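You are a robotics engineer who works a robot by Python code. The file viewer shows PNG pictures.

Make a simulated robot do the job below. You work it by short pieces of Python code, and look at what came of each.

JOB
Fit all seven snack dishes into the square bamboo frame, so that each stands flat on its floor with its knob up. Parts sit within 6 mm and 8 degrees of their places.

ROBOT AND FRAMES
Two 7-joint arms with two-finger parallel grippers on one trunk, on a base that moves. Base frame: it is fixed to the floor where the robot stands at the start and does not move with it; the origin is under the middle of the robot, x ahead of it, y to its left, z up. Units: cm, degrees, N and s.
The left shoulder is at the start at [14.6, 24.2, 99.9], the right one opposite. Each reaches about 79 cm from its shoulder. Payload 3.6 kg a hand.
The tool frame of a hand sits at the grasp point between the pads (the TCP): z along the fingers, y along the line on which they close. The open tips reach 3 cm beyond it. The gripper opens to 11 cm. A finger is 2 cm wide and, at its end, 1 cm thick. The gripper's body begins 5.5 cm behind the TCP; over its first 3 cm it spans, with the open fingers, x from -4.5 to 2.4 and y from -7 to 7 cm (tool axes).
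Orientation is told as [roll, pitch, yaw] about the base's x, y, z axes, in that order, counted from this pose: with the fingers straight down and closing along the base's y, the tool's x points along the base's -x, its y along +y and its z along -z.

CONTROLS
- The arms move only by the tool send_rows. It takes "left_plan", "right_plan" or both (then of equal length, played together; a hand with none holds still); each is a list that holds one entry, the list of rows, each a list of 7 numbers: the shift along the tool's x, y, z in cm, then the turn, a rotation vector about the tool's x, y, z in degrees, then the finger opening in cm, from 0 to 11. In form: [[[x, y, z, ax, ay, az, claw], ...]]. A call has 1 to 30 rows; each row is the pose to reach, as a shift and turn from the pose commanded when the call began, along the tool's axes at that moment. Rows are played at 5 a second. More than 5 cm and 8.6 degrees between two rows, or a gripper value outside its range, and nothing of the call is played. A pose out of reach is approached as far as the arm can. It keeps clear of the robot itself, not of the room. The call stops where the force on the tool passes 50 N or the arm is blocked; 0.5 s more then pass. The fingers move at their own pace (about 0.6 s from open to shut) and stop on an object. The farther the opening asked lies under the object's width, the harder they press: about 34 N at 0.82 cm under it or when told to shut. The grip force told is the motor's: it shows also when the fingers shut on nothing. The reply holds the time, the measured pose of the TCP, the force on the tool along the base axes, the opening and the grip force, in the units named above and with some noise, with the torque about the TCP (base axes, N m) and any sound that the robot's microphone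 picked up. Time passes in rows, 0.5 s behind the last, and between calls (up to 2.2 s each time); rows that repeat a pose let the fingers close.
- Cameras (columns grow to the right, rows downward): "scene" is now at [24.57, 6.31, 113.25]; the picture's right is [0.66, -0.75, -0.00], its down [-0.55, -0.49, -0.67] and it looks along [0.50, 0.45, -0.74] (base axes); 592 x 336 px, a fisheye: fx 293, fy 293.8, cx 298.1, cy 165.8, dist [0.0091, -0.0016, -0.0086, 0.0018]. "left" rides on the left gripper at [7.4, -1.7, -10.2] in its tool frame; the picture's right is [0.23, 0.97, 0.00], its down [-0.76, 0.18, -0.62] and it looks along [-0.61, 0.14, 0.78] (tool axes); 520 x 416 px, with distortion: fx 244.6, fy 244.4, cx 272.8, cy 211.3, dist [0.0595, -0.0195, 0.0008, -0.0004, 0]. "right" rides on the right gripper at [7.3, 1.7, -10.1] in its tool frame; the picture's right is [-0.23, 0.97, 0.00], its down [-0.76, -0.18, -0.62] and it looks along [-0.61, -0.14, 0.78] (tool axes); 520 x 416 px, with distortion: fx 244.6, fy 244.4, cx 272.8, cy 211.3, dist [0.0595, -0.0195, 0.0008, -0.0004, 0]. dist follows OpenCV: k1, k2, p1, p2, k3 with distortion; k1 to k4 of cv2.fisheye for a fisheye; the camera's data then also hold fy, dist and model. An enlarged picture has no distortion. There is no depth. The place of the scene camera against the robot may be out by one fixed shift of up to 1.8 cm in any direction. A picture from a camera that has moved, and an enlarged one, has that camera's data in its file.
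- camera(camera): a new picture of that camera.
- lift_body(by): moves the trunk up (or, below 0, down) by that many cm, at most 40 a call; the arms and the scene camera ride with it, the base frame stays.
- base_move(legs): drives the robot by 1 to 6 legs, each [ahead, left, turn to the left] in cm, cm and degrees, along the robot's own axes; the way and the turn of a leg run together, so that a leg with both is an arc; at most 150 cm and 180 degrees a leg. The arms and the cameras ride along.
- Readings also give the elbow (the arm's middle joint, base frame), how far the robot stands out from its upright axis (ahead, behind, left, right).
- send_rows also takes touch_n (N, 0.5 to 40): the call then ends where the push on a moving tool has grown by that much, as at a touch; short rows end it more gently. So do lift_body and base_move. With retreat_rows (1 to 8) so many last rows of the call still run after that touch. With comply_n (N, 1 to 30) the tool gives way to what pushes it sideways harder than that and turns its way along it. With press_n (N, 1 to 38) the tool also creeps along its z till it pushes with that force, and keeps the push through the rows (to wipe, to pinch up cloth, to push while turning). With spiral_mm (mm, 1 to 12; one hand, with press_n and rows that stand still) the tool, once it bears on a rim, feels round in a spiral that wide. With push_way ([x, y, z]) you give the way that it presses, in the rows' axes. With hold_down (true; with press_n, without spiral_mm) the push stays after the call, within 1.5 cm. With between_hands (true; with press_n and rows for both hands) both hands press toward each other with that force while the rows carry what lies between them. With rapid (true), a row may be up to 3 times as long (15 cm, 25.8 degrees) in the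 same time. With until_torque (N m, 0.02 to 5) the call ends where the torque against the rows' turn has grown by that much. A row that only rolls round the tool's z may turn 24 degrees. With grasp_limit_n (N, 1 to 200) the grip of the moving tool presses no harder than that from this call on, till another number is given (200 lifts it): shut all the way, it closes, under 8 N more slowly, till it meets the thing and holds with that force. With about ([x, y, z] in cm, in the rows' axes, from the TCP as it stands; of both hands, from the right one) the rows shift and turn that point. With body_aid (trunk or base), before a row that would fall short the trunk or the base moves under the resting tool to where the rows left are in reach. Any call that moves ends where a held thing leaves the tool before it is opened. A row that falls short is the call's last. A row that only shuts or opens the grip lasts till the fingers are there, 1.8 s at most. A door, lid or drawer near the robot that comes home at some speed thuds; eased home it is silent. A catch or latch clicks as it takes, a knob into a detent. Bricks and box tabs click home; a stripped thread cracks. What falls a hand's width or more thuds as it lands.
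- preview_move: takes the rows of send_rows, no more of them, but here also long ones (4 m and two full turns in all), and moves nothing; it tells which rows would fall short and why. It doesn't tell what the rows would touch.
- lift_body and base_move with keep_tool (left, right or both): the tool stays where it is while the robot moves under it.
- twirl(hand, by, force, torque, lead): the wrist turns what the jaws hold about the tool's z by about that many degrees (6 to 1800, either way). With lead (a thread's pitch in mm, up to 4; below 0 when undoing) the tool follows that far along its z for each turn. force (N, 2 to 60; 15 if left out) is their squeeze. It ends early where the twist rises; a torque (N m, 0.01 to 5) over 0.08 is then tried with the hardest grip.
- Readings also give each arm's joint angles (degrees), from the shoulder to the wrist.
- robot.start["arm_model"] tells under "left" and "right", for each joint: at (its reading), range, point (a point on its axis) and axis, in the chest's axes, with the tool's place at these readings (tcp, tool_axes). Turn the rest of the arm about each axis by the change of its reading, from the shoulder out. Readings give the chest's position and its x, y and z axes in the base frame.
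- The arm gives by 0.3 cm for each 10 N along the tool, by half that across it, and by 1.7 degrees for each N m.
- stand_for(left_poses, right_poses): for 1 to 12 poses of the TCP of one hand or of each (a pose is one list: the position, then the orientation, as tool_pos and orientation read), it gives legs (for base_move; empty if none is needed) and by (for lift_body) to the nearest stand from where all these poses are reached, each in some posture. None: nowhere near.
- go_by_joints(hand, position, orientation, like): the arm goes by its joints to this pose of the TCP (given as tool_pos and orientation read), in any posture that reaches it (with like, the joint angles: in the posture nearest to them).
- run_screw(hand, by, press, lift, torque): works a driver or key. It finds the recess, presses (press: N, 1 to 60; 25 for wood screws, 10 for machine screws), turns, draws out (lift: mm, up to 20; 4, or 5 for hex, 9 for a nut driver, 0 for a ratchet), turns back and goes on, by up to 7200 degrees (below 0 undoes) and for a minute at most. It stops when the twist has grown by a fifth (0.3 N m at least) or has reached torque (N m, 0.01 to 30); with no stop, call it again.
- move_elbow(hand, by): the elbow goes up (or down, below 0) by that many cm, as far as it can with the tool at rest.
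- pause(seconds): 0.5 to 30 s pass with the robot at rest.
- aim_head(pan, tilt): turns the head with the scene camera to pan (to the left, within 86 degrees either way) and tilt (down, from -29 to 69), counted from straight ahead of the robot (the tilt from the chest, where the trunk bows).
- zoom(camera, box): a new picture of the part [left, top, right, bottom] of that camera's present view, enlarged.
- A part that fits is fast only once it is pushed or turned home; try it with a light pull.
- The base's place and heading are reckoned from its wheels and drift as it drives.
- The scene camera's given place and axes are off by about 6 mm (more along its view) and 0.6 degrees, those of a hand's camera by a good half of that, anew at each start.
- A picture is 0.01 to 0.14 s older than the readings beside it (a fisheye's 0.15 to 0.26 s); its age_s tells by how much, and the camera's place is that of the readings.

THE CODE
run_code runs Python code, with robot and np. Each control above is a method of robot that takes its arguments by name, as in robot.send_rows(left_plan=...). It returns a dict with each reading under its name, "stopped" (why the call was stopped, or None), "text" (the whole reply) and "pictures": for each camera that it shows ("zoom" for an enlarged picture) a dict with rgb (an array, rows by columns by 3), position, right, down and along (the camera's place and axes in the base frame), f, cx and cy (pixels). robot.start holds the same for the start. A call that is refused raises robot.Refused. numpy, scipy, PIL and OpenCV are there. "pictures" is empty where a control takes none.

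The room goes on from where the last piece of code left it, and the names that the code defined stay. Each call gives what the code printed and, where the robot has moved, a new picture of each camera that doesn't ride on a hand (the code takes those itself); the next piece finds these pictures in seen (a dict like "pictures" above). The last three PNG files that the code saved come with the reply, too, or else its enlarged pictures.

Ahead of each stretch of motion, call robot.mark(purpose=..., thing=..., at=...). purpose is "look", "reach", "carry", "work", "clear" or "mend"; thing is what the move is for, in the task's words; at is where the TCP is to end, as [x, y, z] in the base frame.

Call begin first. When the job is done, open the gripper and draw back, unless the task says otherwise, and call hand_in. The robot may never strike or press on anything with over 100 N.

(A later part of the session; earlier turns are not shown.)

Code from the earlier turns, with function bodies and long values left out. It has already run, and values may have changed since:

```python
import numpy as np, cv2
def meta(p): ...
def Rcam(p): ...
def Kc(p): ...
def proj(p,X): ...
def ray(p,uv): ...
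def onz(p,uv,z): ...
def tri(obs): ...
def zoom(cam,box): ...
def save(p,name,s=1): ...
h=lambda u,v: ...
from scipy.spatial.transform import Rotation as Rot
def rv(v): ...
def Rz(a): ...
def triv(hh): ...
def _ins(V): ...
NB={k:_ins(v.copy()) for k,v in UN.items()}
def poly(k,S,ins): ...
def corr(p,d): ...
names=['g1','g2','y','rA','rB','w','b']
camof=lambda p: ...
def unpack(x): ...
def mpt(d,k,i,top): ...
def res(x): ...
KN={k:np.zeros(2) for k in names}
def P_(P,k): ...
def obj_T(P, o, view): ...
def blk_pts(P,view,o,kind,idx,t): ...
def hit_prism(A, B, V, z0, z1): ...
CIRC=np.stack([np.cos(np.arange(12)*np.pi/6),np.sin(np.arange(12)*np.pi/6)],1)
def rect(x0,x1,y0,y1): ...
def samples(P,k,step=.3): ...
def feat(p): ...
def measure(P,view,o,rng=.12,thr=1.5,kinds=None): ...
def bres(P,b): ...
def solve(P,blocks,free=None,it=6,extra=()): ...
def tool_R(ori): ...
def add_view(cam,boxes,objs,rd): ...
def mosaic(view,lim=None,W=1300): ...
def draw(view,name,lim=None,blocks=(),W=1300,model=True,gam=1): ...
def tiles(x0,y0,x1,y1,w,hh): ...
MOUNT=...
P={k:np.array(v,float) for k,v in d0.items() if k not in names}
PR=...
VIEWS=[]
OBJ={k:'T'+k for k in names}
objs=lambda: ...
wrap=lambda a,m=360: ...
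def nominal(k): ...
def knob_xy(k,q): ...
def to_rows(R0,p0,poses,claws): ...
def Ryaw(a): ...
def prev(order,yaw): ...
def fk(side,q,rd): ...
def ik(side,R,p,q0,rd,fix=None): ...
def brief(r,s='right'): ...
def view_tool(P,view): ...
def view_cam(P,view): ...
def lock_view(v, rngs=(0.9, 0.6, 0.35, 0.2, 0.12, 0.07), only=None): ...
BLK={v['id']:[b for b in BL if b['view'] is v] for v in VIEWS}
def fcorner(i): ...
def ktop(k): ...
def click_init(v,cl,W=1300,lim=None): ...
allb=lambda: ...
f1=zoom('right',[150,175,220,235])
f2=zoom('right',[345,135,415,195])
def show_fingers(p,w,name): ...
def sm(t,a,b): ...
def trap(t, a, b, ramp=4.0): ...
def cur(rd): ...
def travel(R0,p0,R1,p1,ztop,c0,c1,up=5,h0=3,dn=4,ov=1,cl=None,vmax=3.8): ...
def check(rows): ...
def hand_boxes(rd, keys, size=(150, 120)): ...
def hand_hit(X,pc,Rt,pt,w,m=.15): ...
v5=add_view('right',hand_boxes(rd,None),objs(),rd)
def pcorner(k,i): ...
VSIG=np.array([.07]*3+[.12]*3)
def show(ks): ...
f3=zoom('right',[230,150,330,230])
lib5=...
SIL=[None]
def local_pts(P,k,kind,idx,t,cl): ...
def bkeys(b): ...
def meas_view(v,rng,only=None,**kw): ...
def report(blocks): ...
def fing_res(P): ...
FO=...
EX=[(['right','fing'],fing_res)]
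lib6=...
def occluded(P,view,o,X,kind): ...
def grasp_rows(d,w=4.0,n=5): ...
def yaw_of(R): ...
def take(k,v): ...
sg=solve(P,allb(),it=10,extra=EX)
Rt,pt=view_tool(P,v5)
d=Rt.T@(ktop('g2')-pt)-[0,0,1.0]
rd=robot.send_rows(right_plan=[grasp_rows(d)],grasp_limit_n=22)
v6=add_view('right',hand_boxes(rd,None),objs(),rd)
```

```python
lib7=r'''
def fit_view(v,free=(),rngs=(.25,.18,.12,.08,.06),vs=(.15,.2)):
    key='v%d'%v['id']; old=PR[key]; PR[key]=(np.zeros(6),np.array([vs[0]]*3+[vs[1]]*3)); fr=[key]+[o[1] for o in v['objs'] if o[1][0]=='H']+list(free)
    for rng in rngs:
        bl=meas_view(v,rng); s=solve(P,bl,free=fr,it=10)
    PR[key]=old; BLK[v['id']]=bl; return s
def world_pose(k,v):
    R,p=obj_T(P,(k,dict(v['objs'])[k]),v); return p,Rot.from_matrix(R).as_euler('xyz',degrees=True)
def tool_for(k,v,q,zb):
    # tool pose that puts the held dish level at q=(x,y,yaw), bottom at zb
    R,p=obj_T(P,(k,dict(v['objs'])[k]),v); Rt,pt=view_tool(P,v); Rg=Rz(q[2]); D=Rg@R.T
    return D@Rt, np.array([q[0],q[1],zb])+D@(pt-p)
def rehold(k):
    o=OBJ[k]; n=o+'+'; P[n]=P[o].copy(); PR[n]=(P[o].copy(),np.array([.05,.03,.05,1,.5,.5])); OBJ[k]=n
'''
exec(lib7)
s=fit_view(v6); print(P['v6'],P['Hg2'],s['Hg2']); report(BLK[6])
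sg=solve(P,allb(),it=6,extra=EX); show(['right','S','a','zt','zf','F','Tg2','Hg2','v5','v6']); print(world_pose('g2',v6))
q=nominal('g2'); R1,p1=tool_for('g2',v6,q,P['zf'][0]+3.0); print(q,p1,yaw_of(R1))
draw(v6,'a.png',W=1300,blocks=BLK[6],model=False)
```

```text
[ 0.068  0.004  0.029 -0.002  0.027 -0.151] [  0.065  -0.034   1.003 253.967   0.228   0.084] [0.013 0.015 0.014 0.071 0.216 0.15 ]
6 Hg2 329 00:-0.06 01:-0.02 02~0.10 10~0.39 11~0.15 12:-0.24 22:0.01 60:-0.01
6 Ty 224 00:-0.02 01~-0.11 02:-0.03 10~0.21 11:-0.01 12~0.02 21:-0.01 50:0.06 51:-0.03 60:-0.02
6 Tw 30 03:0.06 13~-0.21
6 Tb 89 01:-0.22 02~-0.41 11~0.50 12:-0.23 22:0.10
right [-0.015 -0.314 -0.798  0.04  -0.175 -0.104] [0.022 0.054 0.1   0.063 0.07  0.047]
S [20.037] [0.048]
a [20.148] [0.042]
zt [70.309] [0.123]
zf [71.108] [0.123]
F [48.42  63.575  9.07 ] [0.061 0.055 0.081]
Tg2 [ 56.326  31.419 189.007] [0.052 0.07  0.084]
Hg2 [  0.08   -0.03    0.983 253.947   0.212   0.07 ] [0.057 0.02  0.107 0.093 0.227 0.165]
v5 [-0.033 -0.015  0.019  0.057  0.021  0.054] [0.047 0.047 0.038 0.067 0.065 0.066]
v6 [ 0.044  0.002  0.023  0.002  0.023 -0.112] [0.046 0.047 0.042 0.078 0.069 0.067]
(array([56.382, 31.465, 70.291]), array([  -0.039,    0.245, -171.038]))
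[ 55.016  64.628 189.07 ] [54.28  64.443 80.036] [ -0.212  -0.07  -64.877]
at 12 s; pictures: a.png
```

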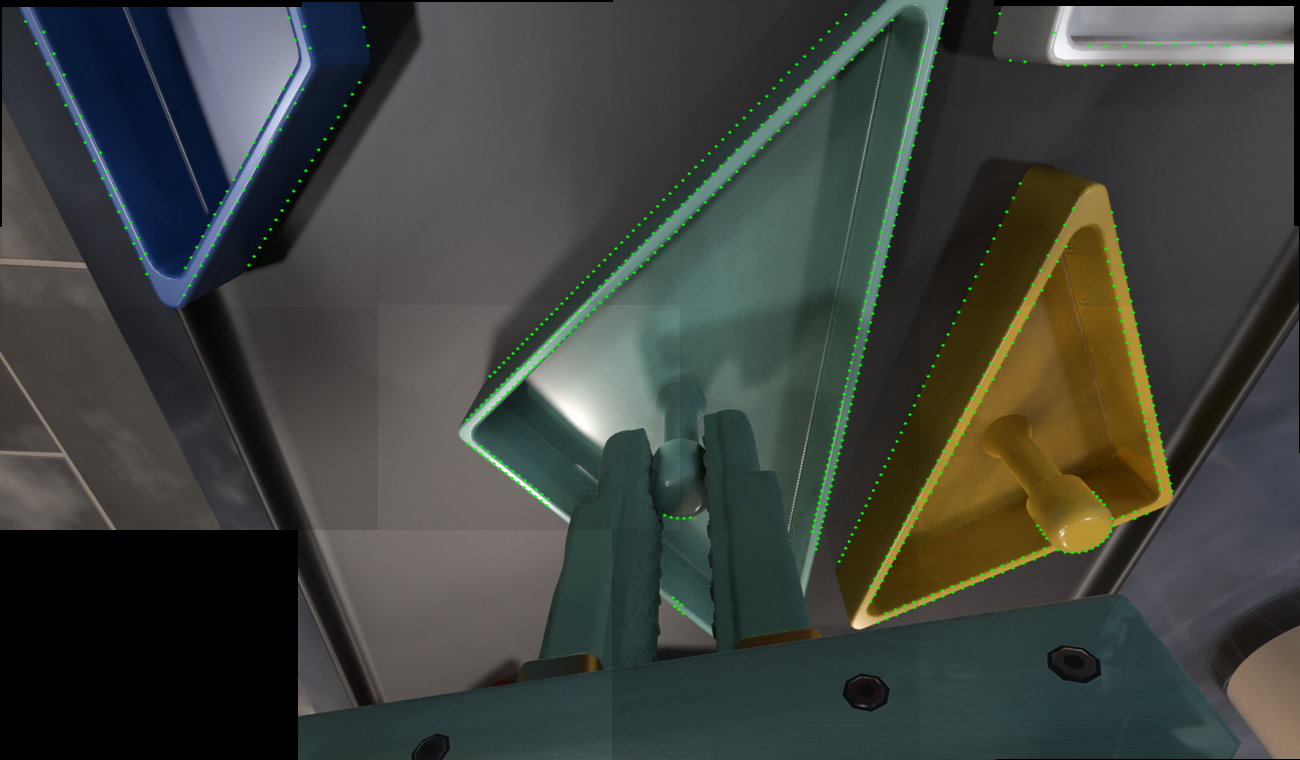

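```python
lib8=r'''
def on_floor(k,v,zk='zt'):
    o=(k,dict(v['objs'])[k])
    def fn(P):
        R,p=obj_T(P,o,v); return np.r_[np.degrees(R[:2,2])/.06,(p[2]-P[zk][0])/.01]
    return ([o[1],'v%d'%v['id'],zk,'Hk'],fn)
def carry(k,v,q,hov,thing,ztop=84.2):
    global rd
    Rt,pt=view_tool(P,v); R1,p1=tool_for(k,v,q,P['zf'][0]+hov); rows=travel(Rt,pt,R1,p1,ztop,0,0); print(check(rows),p1,yaw_of(R1))
    pv=robot.preview_move(right_plan=[rows])['text']; assert 'every row' in pv,pv
    robot.mark(purpose='carry',thing=thing,at=[*map(float,p1-[0,0,hov])])
    rd=robot.send_rows(right_plan=[rows]); brief(rd); rehold(k)
def scene_boxes(k):
    return tiles(165,112,352,292,100,100)
'''
exec(lib8)
EX.append(on_floor('g2',v6)); sg=solve(P,allb(),it=4,extra=EX)
carry('g2',v6,nominal('g2'),2.5,'first large green snack dish')
v7=add_view('right',hand_boxes(rd,None),objs(),rd); print(v7['pt'],yaw_of(v7['Rt']))
v8=add_view('scene',scene_boxes('g2'),objs(),rd)
draw(v7,'a.png',W=1300); draw(v8,'b.png',W=900)
```

```text
(18, np.float64(3.65), np.float64(0.02)) [54.264 64.432 79.524] [ -0.004  -0.088 -64.85 ]
stopped: stopped in row 5 (right hand): the held thing left the tool; the commanded pose is now the measured one | t 13.0 [55.49, 32.53, 83.77] [0.0, -0.4, -65.0] F [0.3, 0.7, 0.3] T [0.02, -0.02, 0.07] w 0.0 gf 19.4 q [115.1, 72.1, -89.7, 111.4, -125.5, 114.9, -103.6] el [34.47, 12.65, 100.74] chest [11.32, 62.39, 100.46] base [-1.18, 60.33, 10.2] {"right joints allow a turn about the tool's z of": [300.0, -70.0], 'stopped in row 5 (right hand)': 'the held thing left the tool; the commanded pose is now the measured one'}
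[55.62  32.657 83.727] [ -0.03   -0.593 -64.945]
at 13 s; pictures: scene, a.png, b.png
```

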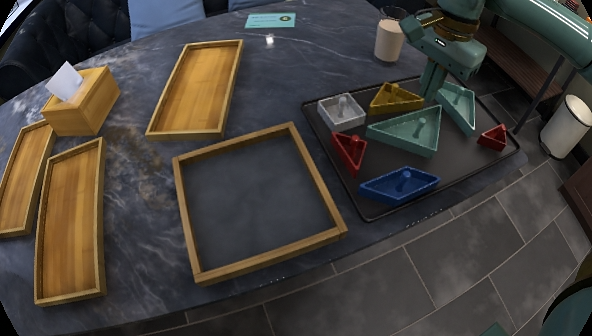

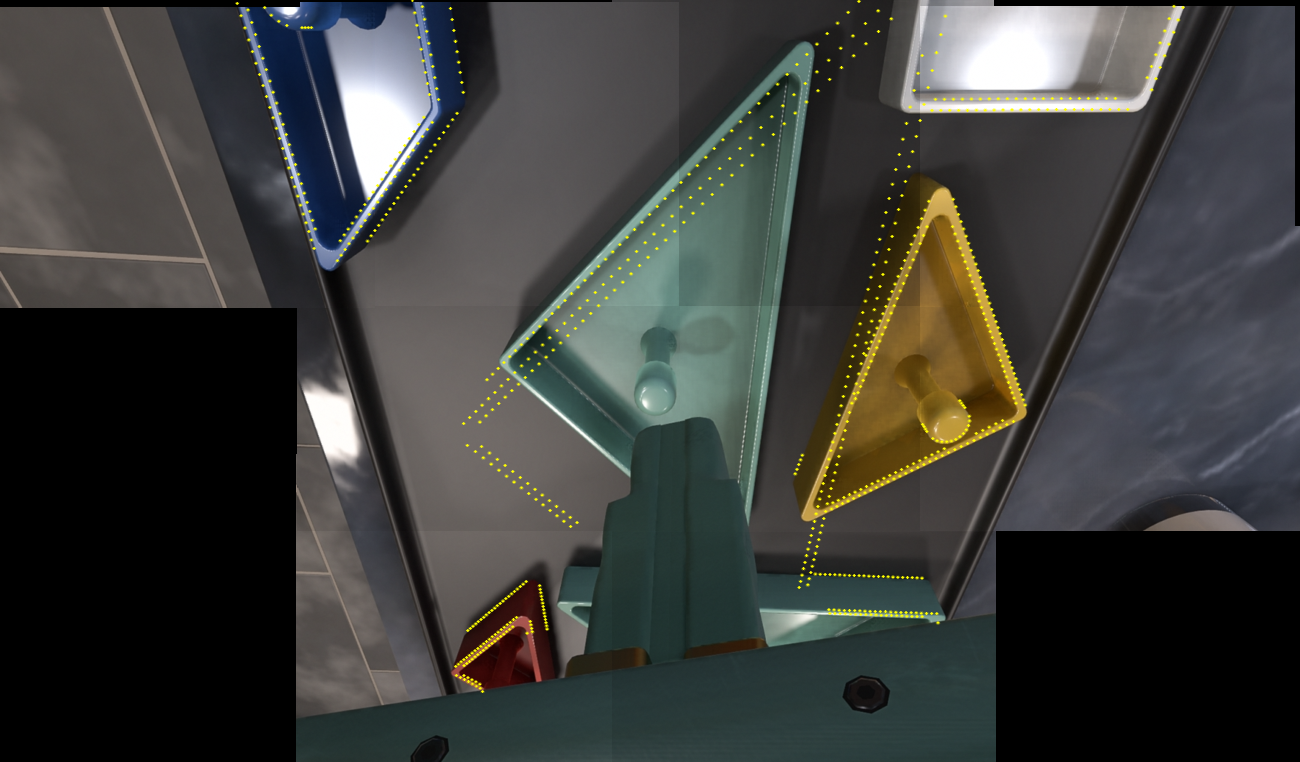

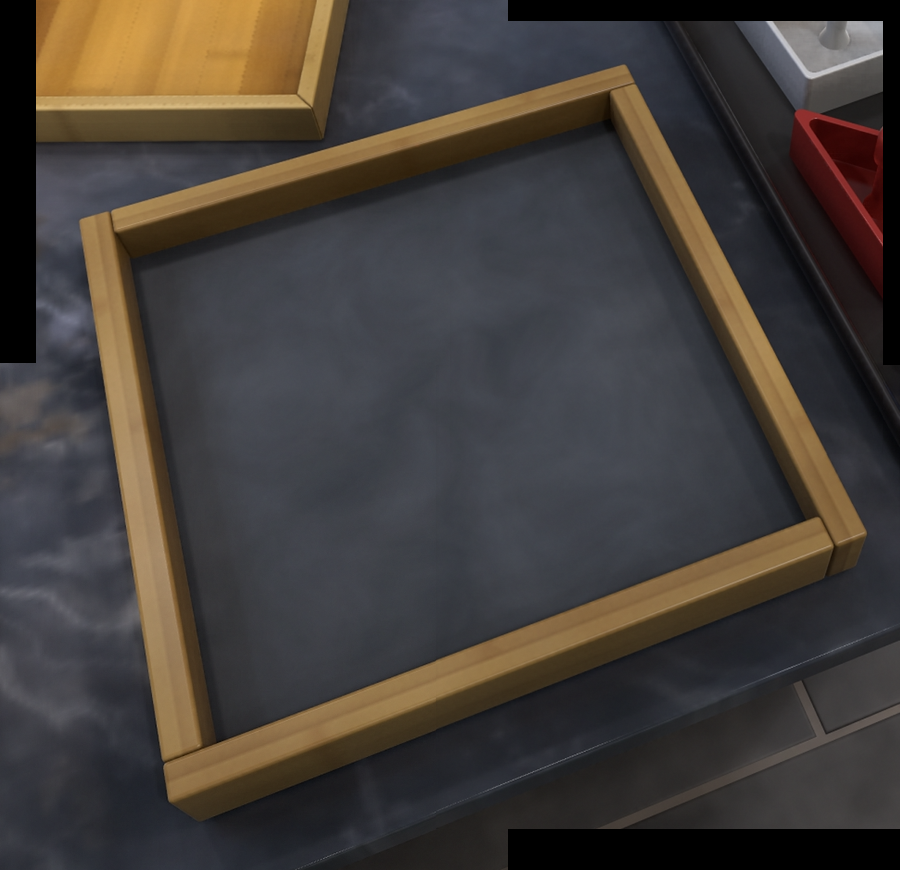

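```python
print(rd['text'])
P['Tg2b']=P['Tg2'].copy(); OBJ['g2']='Tg2b'; v7['objs']=objs(); v8['objs']=objs()
print(lock_view(v7,(.18,.12,.08),only=['y','b','w','g1','rA']))
for rng in(.5,.35,.25,.15,.1,.07):
    bl=meas_view(v7,rng,only=['g2'],kinds=(0,2,6) if rng>.2 else None); solve(P,bl,free=['Tg2b'],it=10)
print(P['Tg2'],P['Tg2b'],knob_xy('g2',P['Tg2']),knob_xy('g2',P['Tg2b'])); report(bl)
k1=zoom('scene',[400,50,465,150]); save((255*(k1['rgb']/255.)**.75).astype(np.uint8),'b.png',1.7)
draw(v6,'a.png',lim=[-.35,-.35,.35,.3],W=900,model=False,gam=.65)
draw(v7,'c.png',lim=[-.6,-.85,.6,.2],W=800)
```

```text
time_s: 13.0
left_tool_pos: [23.05, 113.18, 96.77]
left_orientation: [0.0, 0.1, 10.1]
left_force: [0.0, 0.4, 0.1]
left_torque: [-0.01, 0.0, 0.01]
left_grip_width: 11.0
left_grip_force: 0.2
left_joint angles: [121.3, -6.9, 64.9, 122.3, 16.5, 134.1, 9.2]
left_elbow: [38.88, 90.86, 106.78]
right_tool_pos: [55.49, 32.53, 83.77]
right_orientation: [0.0, -0.4, -65.0]
right_force: [0.3, 0.7, 0.3]
right_torque: [0.02, -0.02, 0.07]
right_grip_width: 0.0
right_grip_force: 19.4
right_joint angles: [115.1, 72.1, -89.7, 111.4, -125.5, 114.9, -103.6]
right_elbow: [34.47, 12.65, 100.74]
right joints allow a turn about the tool's z of: [300.0, -70.0]
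trunk travel left (down, up): [-11.9, 64.4]
robot x, y, heading: [-1.18, 60.33, 10.2]
stands out: [57.1, 27.5, 54.9, 59.5]
chest position: [11.32, 62.39, 100.46]
chest axes: [[0.9207, 0.1643, -0.354], [-0.1757, 0.9844, -0.0001], [0.3484, 0.0623, 0.9353]]
head pan, tilt: [-22.0, 55.1]
stopped in row 5 (right hand): the held thing left the tool; the commanded pose is now the measured one
[-0.034  0.026 -0.025  0.153 -0.016  0.02 ]
[ 56.326  31.418 189.003] [ 56.04   31.283 189.642] [55.526 31.291] [55.241 31.148]
7 Tg2b 228 00:0.01 01:-0.09 02~0.30 10~0.41 11~0.21 12:0.34 22:-0.03 51:0.10 60:0.04
at 13 s; pictures: b.png, a.png, c.png
```

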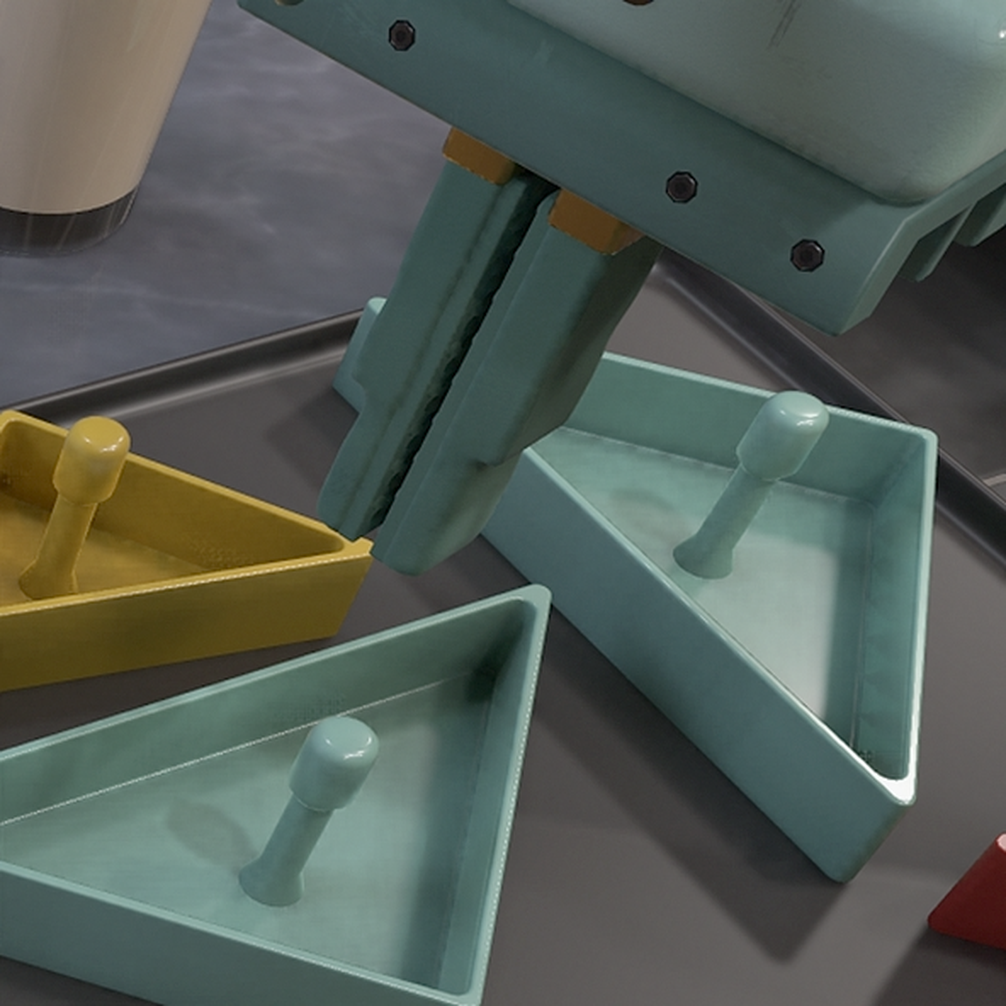

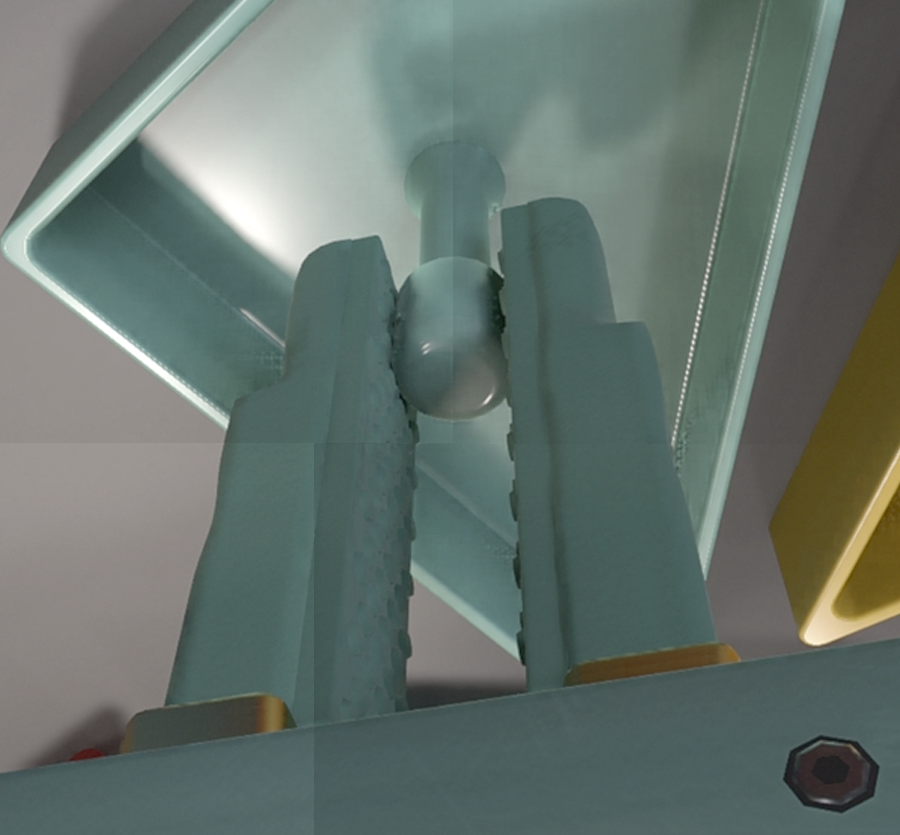

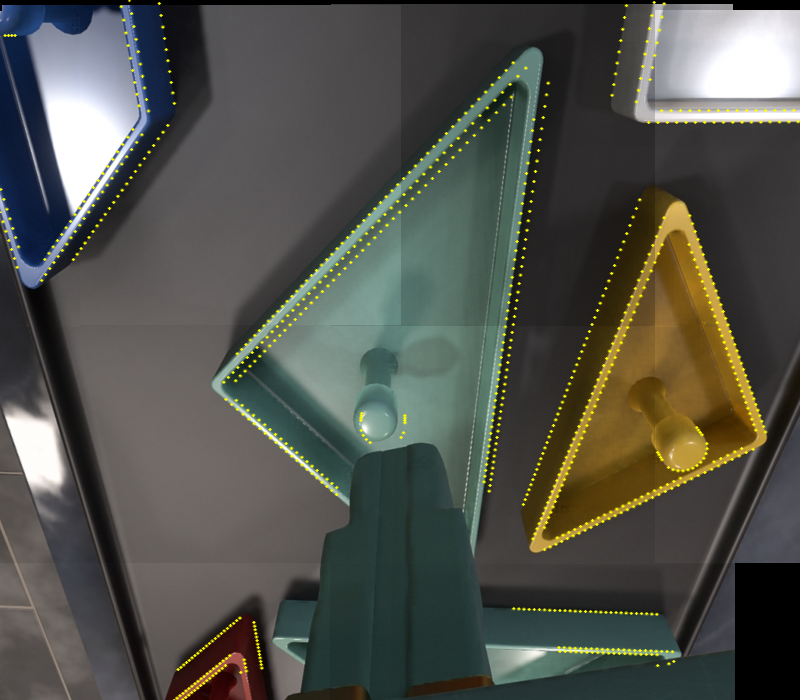

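```python
lib9=r'''
def grad_mosaic(v):
    if 'gm' not in v:
        im,f,o0=mosaic(v,None,1500); a=cv2.GaussianBlur(im.astype(np.float32),(0,0),1.2); ok=cv2.erode((im.sum(2)>0).astype(np.uint8),np.ones((9,9),np.uint8))[...,None]
        v['gm']=(cv2.Sobel(a,-1,1,0)/8*ok,cv2.Sobel(a,-1,0,1)/8*ok,f,o0)
    return v['gm']
def search(v,k,rx=.8,ra=4,sx=.05,sa=.5):
    o=(k,dict(v['objs'])[k]); gx,gy,f,o0=grad_mosaic(v); kind,idx,t=samples(P,k); X,n=blk_pts(P,v,o,kind,idx,t); X2,n2=blk_pts(P,v,o,kind,idx,t+1e-3)
    ok=~occluded(P,v,o,X,kind); tg=(n2-n)[ok]; tg/=np.linalg.norm(tg,axis=1,keepdims=True); X=X[ok]; q=P[o[1]]; c=np.r_[q[:2],0]; Rc,pc=view_cam(P,v)
    g=np.arange(-rx,rx+1e-6,sx); D=np.array([[x,y,0] for x in g for y in g]); out=[]
    for a in np.arange(-ra,ra+1e-6,sa):
        Y=((X-c)@Rz(a).T+c)[None]+D[:,None]; C=(Y-pc)@Rc; uv=((C[...,:2]/C[...,2:]-o0)*f).astype(np.float32)
        G=cv2.remap(gx,uv[...,0],uv[...,1],cv2.INTER_LINEAR)*tg[None,:,1:]-cv2.remap(gy,uv[...,0],uv[...,1],cv2.INTER_LINEAR)*tg[None,:,:1]
        s=np.sqrt(np.minimum(np.linalg.norm(G,axis=2),25)).mean(1); j=s.argmax(); out.append((s[j],D[j,0],D[j,1],a))
    b=max(out); P[o[1]]+=b[1:]; return np.array(b)
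'''
exec(lib9)
print(search(v7,'g2'))
fit_view(v7,free=['Tg2b'],rngs=(.1,.07,.06)); report(BLK[7])
fit_view(v8,rngs=(.2,.12,.08,.06)); report(BLK[8])
sg=solve(P,allb(),it=5,extra=EX); show(['right','zt','Tg2','Tg2b','v7','v8','v3'])
draw(v7,'c.png',lim=[-.6,-.85,.6,.2],W=800)
```

```text
[ 4.342 -0.25   0.15   0.   ]
7 Tg1 59 01~0.09 11:-0.02 21:0.05
7 Tg2b 249 00:-0.16 01:0.01 02~0.14 10~0.29 11~0.05 12:-0.15 22:0.02 50:-0.14 51:0.07 60:0.13
7 Ty 238 00:0.04 01~-0.02 02:-0.01 10~0.05 11:0.00 12~-0.05 21:-0.05 50:0.09 51:-0.04 60:-0.02
7 TrA 78 00:0.16 02~0.12 10~-0.02 12:-0.09 21:-0.09 22:0.13
7 Tw 71 00:0.01 02~0.23 03:-0.01 10~0.07 12:0.05 13~-0.06 22:-0.01
7 Tb 119 01:-0.28 02~-0.43 03~-0.18 11~0.59 12:-0.30 13:0.21 22:0.04 23:0.00 50:0.08 60:0.10
8 TrB 87 00:0.05 01~-0.12 10~0.02 11:-0.06 21:0.01 50:-0.02
8 Tw 68 01~0.23 02~0.19 11:0.16 12:0.12 21:-0.04 22:-0.04
8 F 767 00:-0.00 01~0.01 02:-0.02 03:-0.02 10~-0.10 11:0.07 12~0.00 13~0.11 21:-0.09 30:0.01 32:-0.01 33:0.02
right [-0.017 -0.305 -0.795  0.077 -0.169 -0.107] [0.021 0.053 0.098 0.056 0.064 0.046]
zt [70.304] [0.12]
Tg2 [ 56.333  31.411 189.003] [0.045 0.065 0.079]
Tg2b [ 55.794  31.424 189.548] [0.045 0.065 0.098]
v7 [-0.021  0.018 -0.019  0.122  0.009  0.013] [0.039 0.039 0.032 0.058 0.061 0.058]
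v8 [ 0.004 -0.008  0.023  0.004  0.024 -0.062] [0.052 0.053 0.051 0.085 0.086 0.084]
v3 [-0.001  0.006 -0.026  0.013 -0.041  0.042] [0.052 0.053 0.051 0.085 0.086 0.084]
at 13 s; pictures: c.png
```

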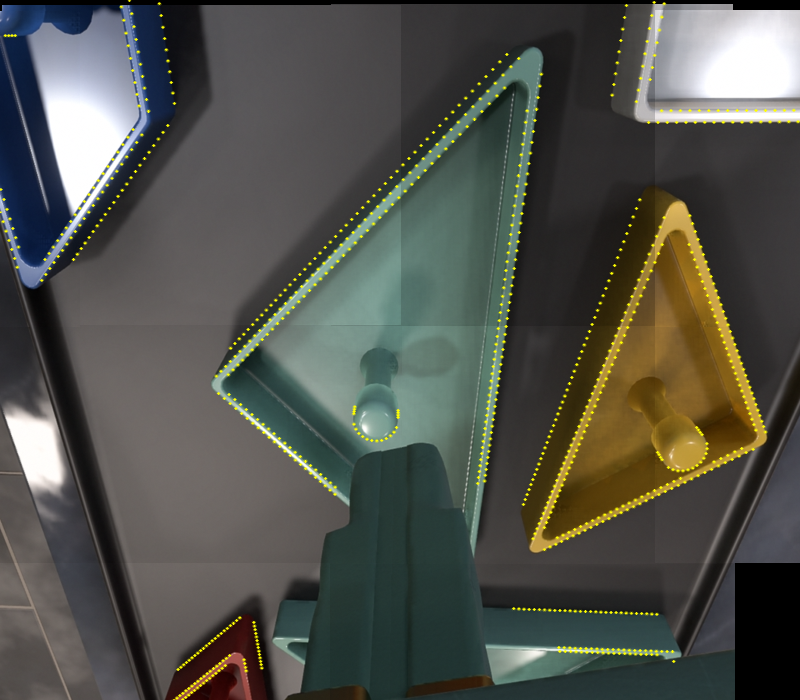

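```python
Rt,pt=view_tool(P,v7); p1=ktop('g2'); R1=Ryaw(-65); w=Rot.from_matrix(R1@Rt.T).as_rotvec(); t=np.arange(1,9); a=sm(t,0,4); b=sm(t,0,8)
rows=to_rows(Rt,pt,[(Rot.from_rotvec(w*x).as_matrix()@Rt,pt+(p1-pt)*[x,x,y]) for x,y in zip(a,b)],[3.6]*8); rows.append(rows[-1][:6]+[0])
robot.mark(purpose='mend',thing='first large green snack dish',at=[*map(float,p1)])
rd=robot.send_rows(right_plan=[rows],grasp_limit_n=200); brief(rd)
NH=[0]
def take(k,v,zk=1.0):
    NH[0]+=1; n='H%s%d'%(k,NH[0]); Rt,pt=cur(rd); P[n]=np.array([0,0,zk,P[OBJ[k]][2]-yaw_of(Rt)[2],0,0]); OBJ[k]=n
    PR[n]=(P[n].copy(),np.array([.3,.1,.3,10,2,2]))
take('g2',v7,0.)
v9=add_view('right',hand_boxes(rd,None),objs(),rd); print(v9['pt'],yaw_of(v9['Rt']))
s=fit_view(v9); print(P['v9'],P[OBJ['g2']],s[OBJ['g2']]); report(BLK[9]); print(world_pose('g2',v9))
draw(v9,'a.png',W=1000)
```

```text
stopped: None | t 16.1 [54.75, 31.2, 75.38] [0.1, 0.2, -65.0] F [0.6, -1.3, 0.6] T [0.01, 0.03, 0.01] w 1.3 gf 33.6 q [103.3, 74.4, -91.5, 111.5, -125.4, 99.4, -97.9] el [33.65, 12.03, 98.25] chest [11.32, 62.37, 100.46] base [-1.18, 60.33, 10.2] {"right joints allow a turn about the tool's z of": [290.0, -70.0]}
[54.857 31.256 75.277] [  0.04    0.092 -65.127]
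[ 0.059  0.013 -0.007 -0.152  0.118  0.18 ] [ -0.038  -0.039  -0.028 254.513   0.286   0.104] [0.013 0.015 0.013 0.071 0.209 0.141]
9 Hg21 332 00:-0.04 01:-0.02 02~0.17 10~0.27 11~0.12 12:-0.23 22:0.02 60:0.02
9 Ty 208 00:-0.03 01~-0.10 02:-0.03 10~0.17 11:-0.05 12~-0.07 21:-0.01 50:-0.01 51:-0.00 60:-0.01
9 Tw 22 03:0.06 13~-0.29
9 Tb 92 01:-0.10 02~-0.37 03~-0.19 11~0.17 12:-0.22 22:0.09 23:-0.01
(array([55.705, 31.368, 70.357]), array([  -0.146,    0.121, -170.434]))
at 16 s; pictures: scene, a.png
```

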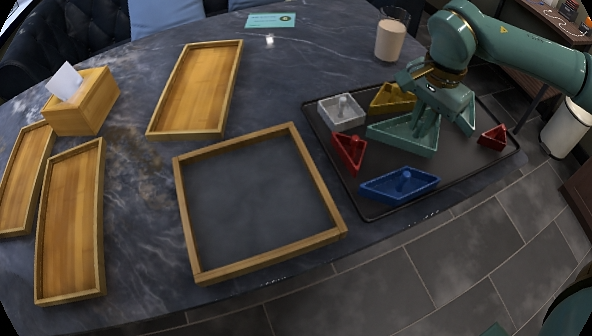

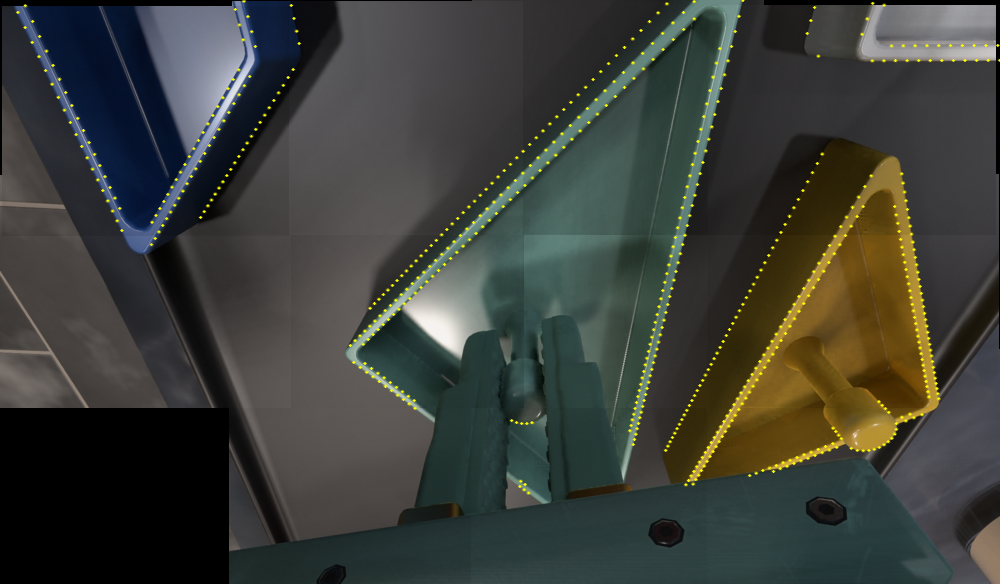

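```python
EX.append(on_floor('g2',v9))
robot.mark(purpose='mend',thing='first large green snack dish',at=[*map(float,p1+[0,0,1.5])])
rd=robot.send_rows(right_plan=[[[0,0,float(-1.5*x),0,0,0,0] for x in sm(np.arange(1,5),0,4)]]); brief(rd)
rehold('g2')
v10=add_view('right',hand_boxes(rd,None),objs(),rd); print(v10['pt'],yaw_of(v10['Rt']))
s=fit_view(v10); print(P['v10'],P[OBJ['g2']],s[OBJ['g2']]); report(BLK[10]); print(world_pose('g2',v10))
draw(v10,'a.png',W=1000)
```

```text
stopped: None | t 17.2 [54.69, 31.22, 76.88] [0.2, 0.1, -65.0] F [-1.1, 0.7, -1.4] T [0.01, 0.02, 0.04] w 1.3 gf 34.1 q [105.1, 74.7, -90.8, 112.1, -125.4, 102.2, -99.1] el [33.34, 12.11, 98.9] chest [11.31, 62.37, 100.46] base [-1.18, 60.33, 10.2] {"right joints allow a turn about the tool's z of": [300.0, -70.0]}
[54.857 31.28  76.832] [  0.044  -0.107 -64.941]
[ 0.035  0.024 -0.027  0.048  0.146  0.032] [ -0.036  -0.04   -0.03  254.537   0.318   0.073] [0.013 0.013 0.012 0.07  0.178 0.143]
10 Hg21+ 330 00:-0.05 01:-0.02 02~0.17 10~0.27 11~0.13 12:-0.27 22:0.04 60:0.01
10 Ty 228 00:-0.03 01~-0.10 02:-0.01 10~0.14 11:-0.06 12~-0.01 21:-0.00 50:0.03 51:-0.00 60:-0.02
10 Tw 30 03:0.06 13~-0.11
10 Tb 93 01:-0.10 02~-0.36 03~-0.22 11~0.21 12:-0.24 13:-0.21 22:0.08 23:-0.03
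(array([55.687, 31.405, 71.896]), array([  -0.135,    0.222, -170.372]))
at 17 s; pictures: scene, a.png
```

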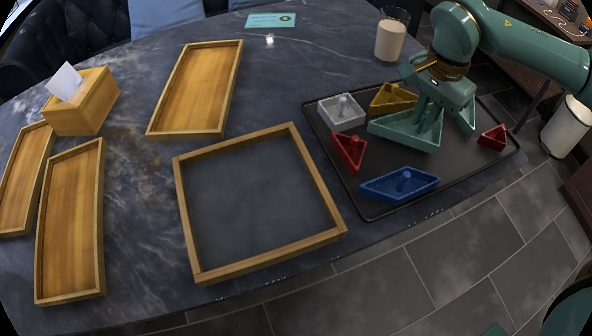

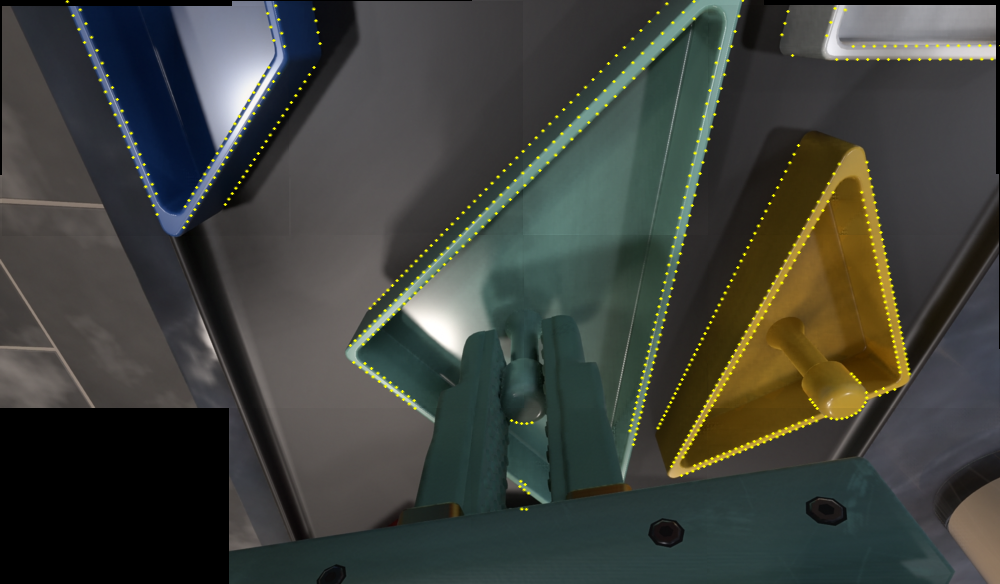

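```python
def link(k):
    n=OBJ[k]; o=n[:-1]; PR.pop(n,None); EX.append(([n,o],lambda P,n=n,o=o:(P[n]-P[o])/[.005,.005,.005,.05,.05,.05]))
link('g2'); sg=solve(P,allb(),it=4,extra=EX); show([OBJ['g2'],'v10'])
carry('g2',v10,nominal('g2'),2.5,'first large green snack dish',ztop=82.5)
v11=add_view('right',hand_boxes(rd,None),objs(),rd); print(v11['pt'],yaw_of(v11['Rt']))
v12=add_view('scene',scene_boxes('g2'),objs(),rd)
draw(v11,'a.png',W=1300); draw(v12,'b.png',W=900)
```

```text
Hg21+ [ -0.045  -0.025  -0.005 254.479   0.055   0.03 ] [0.052 0.014 0.097 0.077 0.089 0.086]
v10 [ 0.012  0.019 -0.022  0.051  0.107  0.001] [0.031 0.031 0.029 0.07  0.061 0.052]
(18, np.float64(3.66), np.float64(0.06)) [54.237 64.543 78.542] [ -0.055  -0.03  -65.451]
stopped: None | t 21.2 [54.47, 64.38, 78.66] [0.1, 0.4, -65.5] F [-0.6, 0.1, -0.9] T [-0.02, 0.01, 0.02] w 1.3 gf 33.8 q [106.5, 20.9, -88.2, 94.9, -129.2, 109.8, -65.8] el [48.5, 35.61, 97.63] chest [11.33, 62.39, 100.45] base [-1.18, 60.33, 10.2] {"right joints allow a turn about the tool's z of": [260.0, -110.0]}
[54.49  64.469 78.798] [ -0.005   0.256 -65.506]
at 21 s; pictures: scene, a.png, b.png
```

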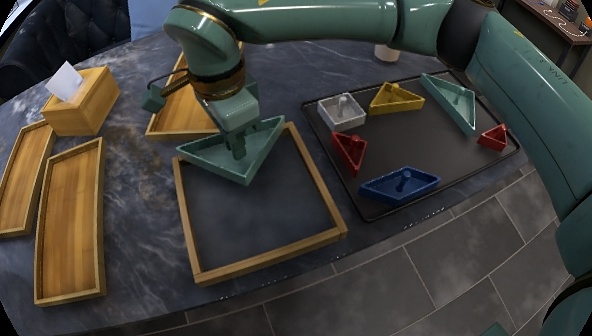

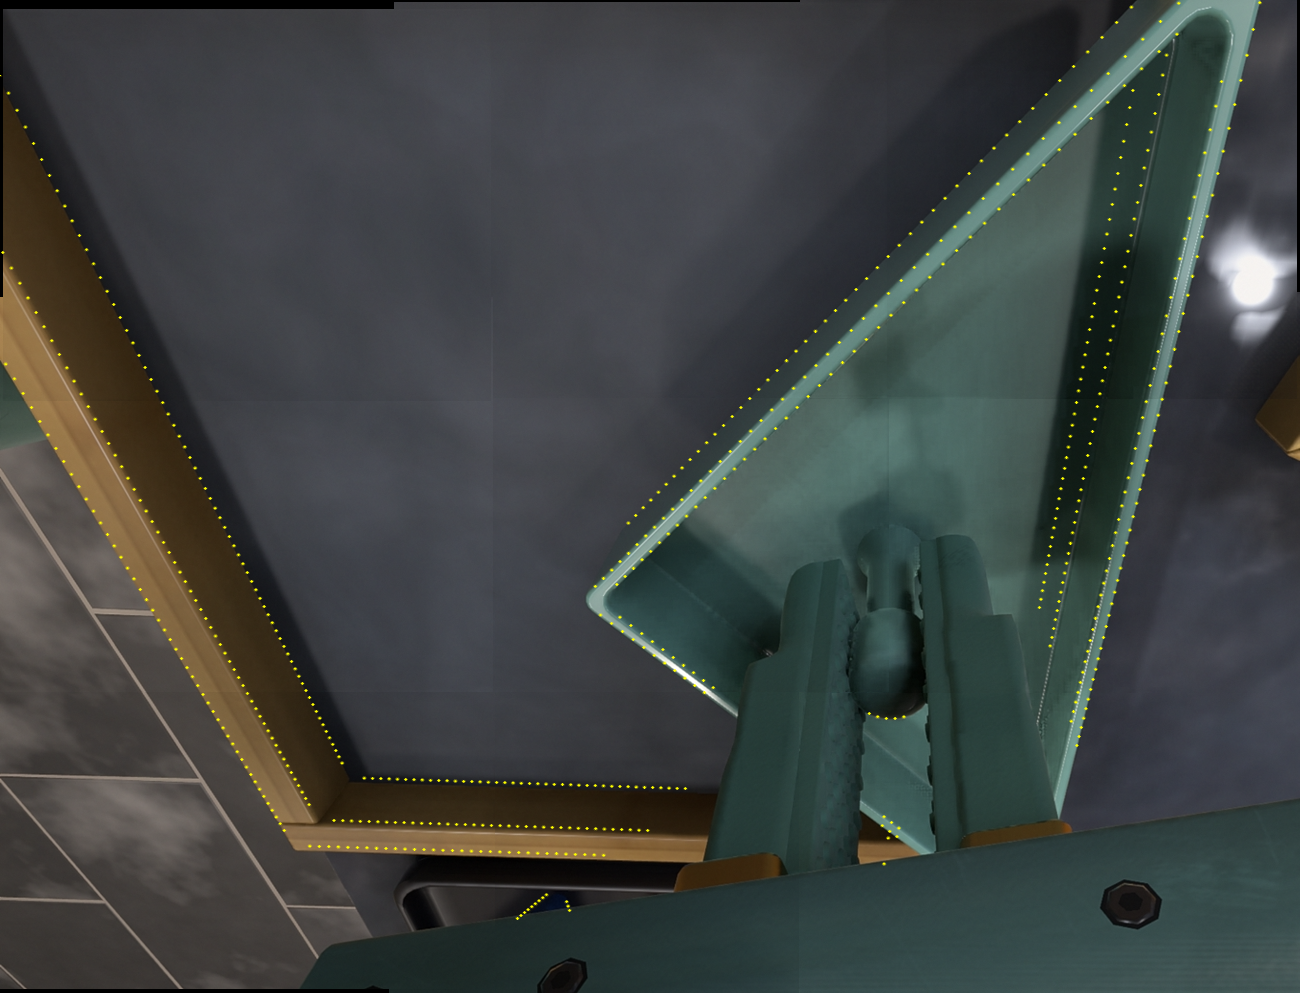

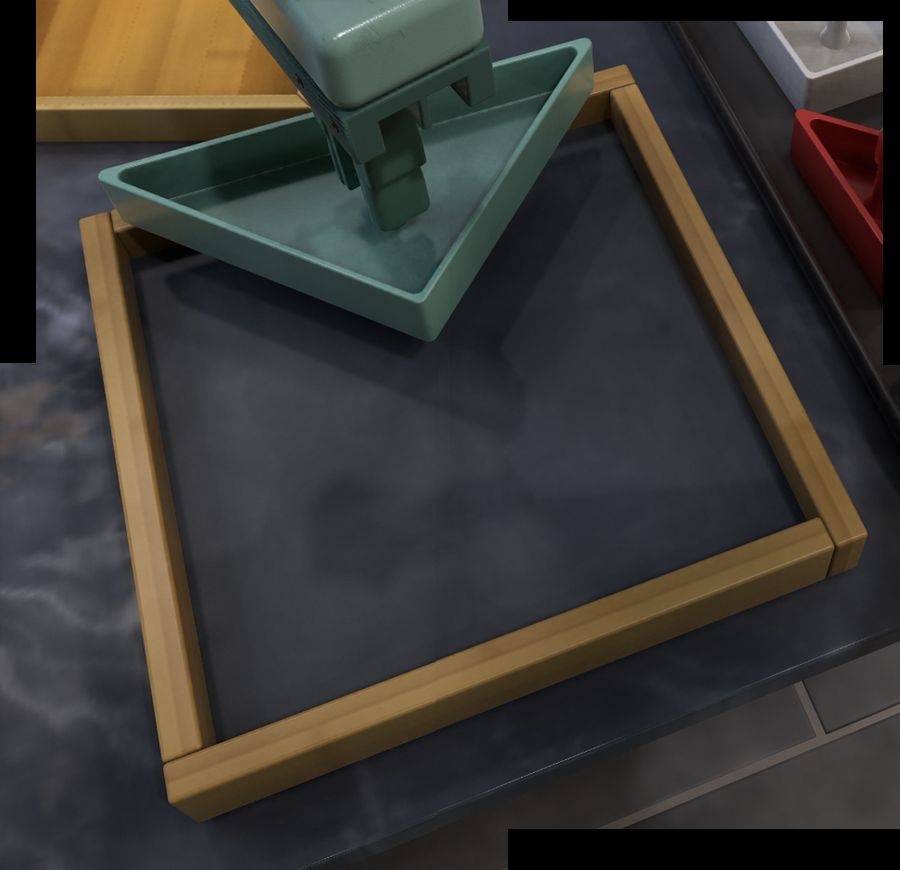

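```python
lib10=r'''
def obj_T(P,o,view):
    k,pk=o; q=P[pk]
    if pk[0]=='H':
        Rt,pt=view_tool(P,view.get('hv',view))
        Rl=np.diag([-1.,1,-1])@rv([q[4],q[5],0])@Rz(q[3])
        kn=np.r_[KN[k]*P['S'][0]+P['kn_'+k],P['Hk'][0]]
        R=Rt@Rl; return R, pt+Rt@q[:3]-R@kn
    z={'T':P['zt'][0],'P':P['zf'][0],'F':P['ztab'][0]}[pk[0]]
    if len(q)==6: return rv([q[4],q[5],0])@Rz(q[2]),np.array([q[0],q[1],z+q[3]])
    return Rz(q[2]),np.array([q[0],q[1],z])
def bkeys(b):
    k,pk=b['o']; v=b['view']; ks=[pk,v.get('ck',v['cam']),'v%d'%v['id']]+(['old'] if v.get('old') else [])
    if k=='F': return ks+['a','wf','Hf','ztab','zf','ref','dbf']
    if pk[0]=='H' and 'hv' in v: ks.append('v%d'%v['hv']['id'])
    return ks+['S','g','t','db','H','Hk','rk','rf','re','dg_'+k]+{'T':['zt'],'P':['zf'],'H':[]}[pk[0]]
def occluded(P,view,o,X,kind):
    Rc,pc=view_cam(P,view); occ=np.zeros(len(X),bool); S=P['S'][0]; d=pc-X; X=X+d/np.linalg.norm(d,axis=1,keepdims=True)*.06
    for o2 in view['objs']:
        R,p=obj_T(P,o2,view); A=(X-p)@R; B=np.tile((pc-p)@R,(len(X),1)); k=o2[0]; same=o2==o; m=-.04 if same else .04
        if k=='F': Vo=poly(k,P['a'][0],-P['wf'][0]-m); Vi=poly(k,P['a'][0],m); Hh=P['Hf'][0]
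        else: Vo=poly(k,S,P['g'][0]-m); Vi=poly(k,S,P['g'][0]+P['t'][0]+m); Hh=P['H'][0]
        n=len(Vo)
        if k!='F' and not same: occ|=hit_prism(A,B,Vo,0,Hh)
        else:
            for i in range(n):
                j=(i+1)%n; occ|=hit_prism(A,B,np.array([Vo[i],Vo[j],Vi[j],Vi[i]]),0,Hh+(m if same else 0.0))
        if k!='F':
            c=KN[k]*S+P['kn_'+k]; hk=hit_prism(A,B,c+CIRC*(P['rk'][0]+.12),0,P['Hk'][0]+.05)
            occ|=hk&(kind<5) if same else hk
    for Rt,pt,w in view['hands']:
        occ|=hand_hit(X,pc,Rt,pt,w)
        if view['cam']=='scene':
            A=(X-pt)@Rt; B=np.tile((pc-pt)@Rt,(len(X),1)); occ|=hit_prism(A,B,rect(-4.5,3.2,-7,7),-13,-6)|hit_prism(A,B,rect(3,10.8,-1.2,5),-15,-8.3)
    if view['cam']=='scene':
        for a,b,r in view['caps']:
            for s in np.linspace(0,1,12):
                c=a+(b-a)*s; d=X-pc; L=np.linalg.norm(d,axis=1); d/=L[:,None]; tt=np.clip(d@(c-pc),0,L); occ|=np.linalg.norm(pc+d*tt[:,None]-c,axis=1)<r
    return occ
def look(scene=True):
    vh=add_view('right',hand_boxes(rd,None),objs(),rd); print('view',vh['id'],vh['pt'],yaw_of(vh['Rt']),vh['pics'][0]['age_s'])
    if not scene: return vh,None
    vsn=add_view('scene',tiles(168,108,352,292,70,70),objs(),rd); vsn['hv']=vh; return vh,vsn
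'''
exec(lib10)
v12['hv']=v11
fit_view(v11); fit_view(v12,rngs=(.2,.12,.08,.06)); report(BLK[11]+BLK[12]); print(P[OBJ['g2']])
link('g2'); sg=solve(P,allb(),it=4,extra=EX); print(world_pose('g2',v11),nominal('g2'))
vh,vsn=look()
fit_view(vh); fit_view(vsn,rngs=(.2,.12,.08,.06))
sg=solve(P,allb(),it=4,extra=EX); print(world_pose('g2',v11),world_pose('g2',vh),nominal('g2')); report(BLK[vh['id']]+BLK[vsn['id']])
show(['v11','v12','v13','v14','right','S','a','g','db','zf','zt','F'])
draw(vsn,'b.png',W=900,blocks=BLK[vsn['id']],model=False)
```

```text
11 Hg21++ 332 00:0.07 01:-0.07 02~-0.06 10~0.33 11~0.06 12:-0.15 22:-0.28 60:0.09
11 Tb 8 20:0.09
11 F 236 01:0.01 02:0.06 11~-0.14 12~0.58 31:0.01 32:-0.03
12 Hg21++ 378 00~0.05 01:0.03 02~0.10 10:0.02 11~-0.12 12:0.07 20:-0.01 22:-0.01
12 TrB 85 00:0.06 01~-0.07 10~0.04 11:-0.01 21:-0.01 50:-0.03
12 Tw 68 01~0.26 02~0.19 11:0.12 12:0.11 21:-0.05 22:-0.04
12 F 588 00:0.00 01~0.02 02:-0.01 03:-0.06 10~-0.09 11:0.05 12~-0.01 21:-0.08 30:0.00 32:-0.01 33:-0.01
[ -0.017  -0.017  -0.034 254.579   0.144   0.26 ]
(array([55.209, 64.662, 73.84 ]), array([  -0.197,    0.075, -171.001])) [ 55.048  64.577 189.003]
view 13 [54.49  64.469 78.798] [ -0.005   0.256 -65.506] 0.033
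(array([55.219, 64.644, 73.856]), array([  -0.203,    0.061, -171.014])) (array([55.219, 64.644, 73.855]), array([  -0.201,    0.058, -171.012])) [ 55.059  64.557 188.984]
13 Hg21++ 331 00:-0.03 01:0.02 02~0.14 10~0.21 11~0.12 12:0.02 22:0.01 60:-0.01
13 Tb 8 20:0.01
13 F 236 01:0.03 02:0.04 11~-0.14 12~0.54 31:0.02 32:-0.07
14 Hg21++ 377 00~0.10 01:0.07 02~0.17 10:0.09 11~-0.11 12:0.05 20:0.00 22:0.05
14 TrB 99 00:0.03 01~-0.09 10~0.01 11:0.00 21:0.01 50:-0.02 60:0.04
14 Tw 91 01~0.29 02~0.19 11:0.06 12:0.08 21:-0.05 22:-0.04
14 F 588 00:-0.01 01~-0.49 02:-0.01 03:-0.03 10~-0.13 11:0.08 12~-0.05 21:0.00 30:-0.02 32:-0.01 33:0.01
v11 [-0.063  0.06  -0.043 -0.079 -0.091  0.   ] [0.035 0.038 0.028 0.055 0.077 0.049]
v12 [ 0.021  0.002  0.004 -0.003  0.024 -0.032] [0.041 0.043 0.04  0.065 0.067 0.062]
v13 [-0.062  0.061 -0.043 -0.082 -0.088  0.002] [0.035 0.038 0.028 0.054 0.076 0.049]
v14 [ 0.018 -0.004 -0.003  0.01   0.011 -0.033] [0.04  0.043 0.039 0.064 0.066 0.061]
right [-0.01  -0.321 -0.788  0.038 -0.199 -0.095] [0.017 0.051 0.089 0.043 0.052 0.042]
S [20.03] [0.034]
a [20.109] [0.028]
g [0.088] [0.006]
db [-0.008] [0.003]
zf [71.171] [0.099]
zt [70.366] [0.099]
F [48.464 63.515  8.984] [0.038 0.046 0.058]
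at 21 s; pictures: b.png
```

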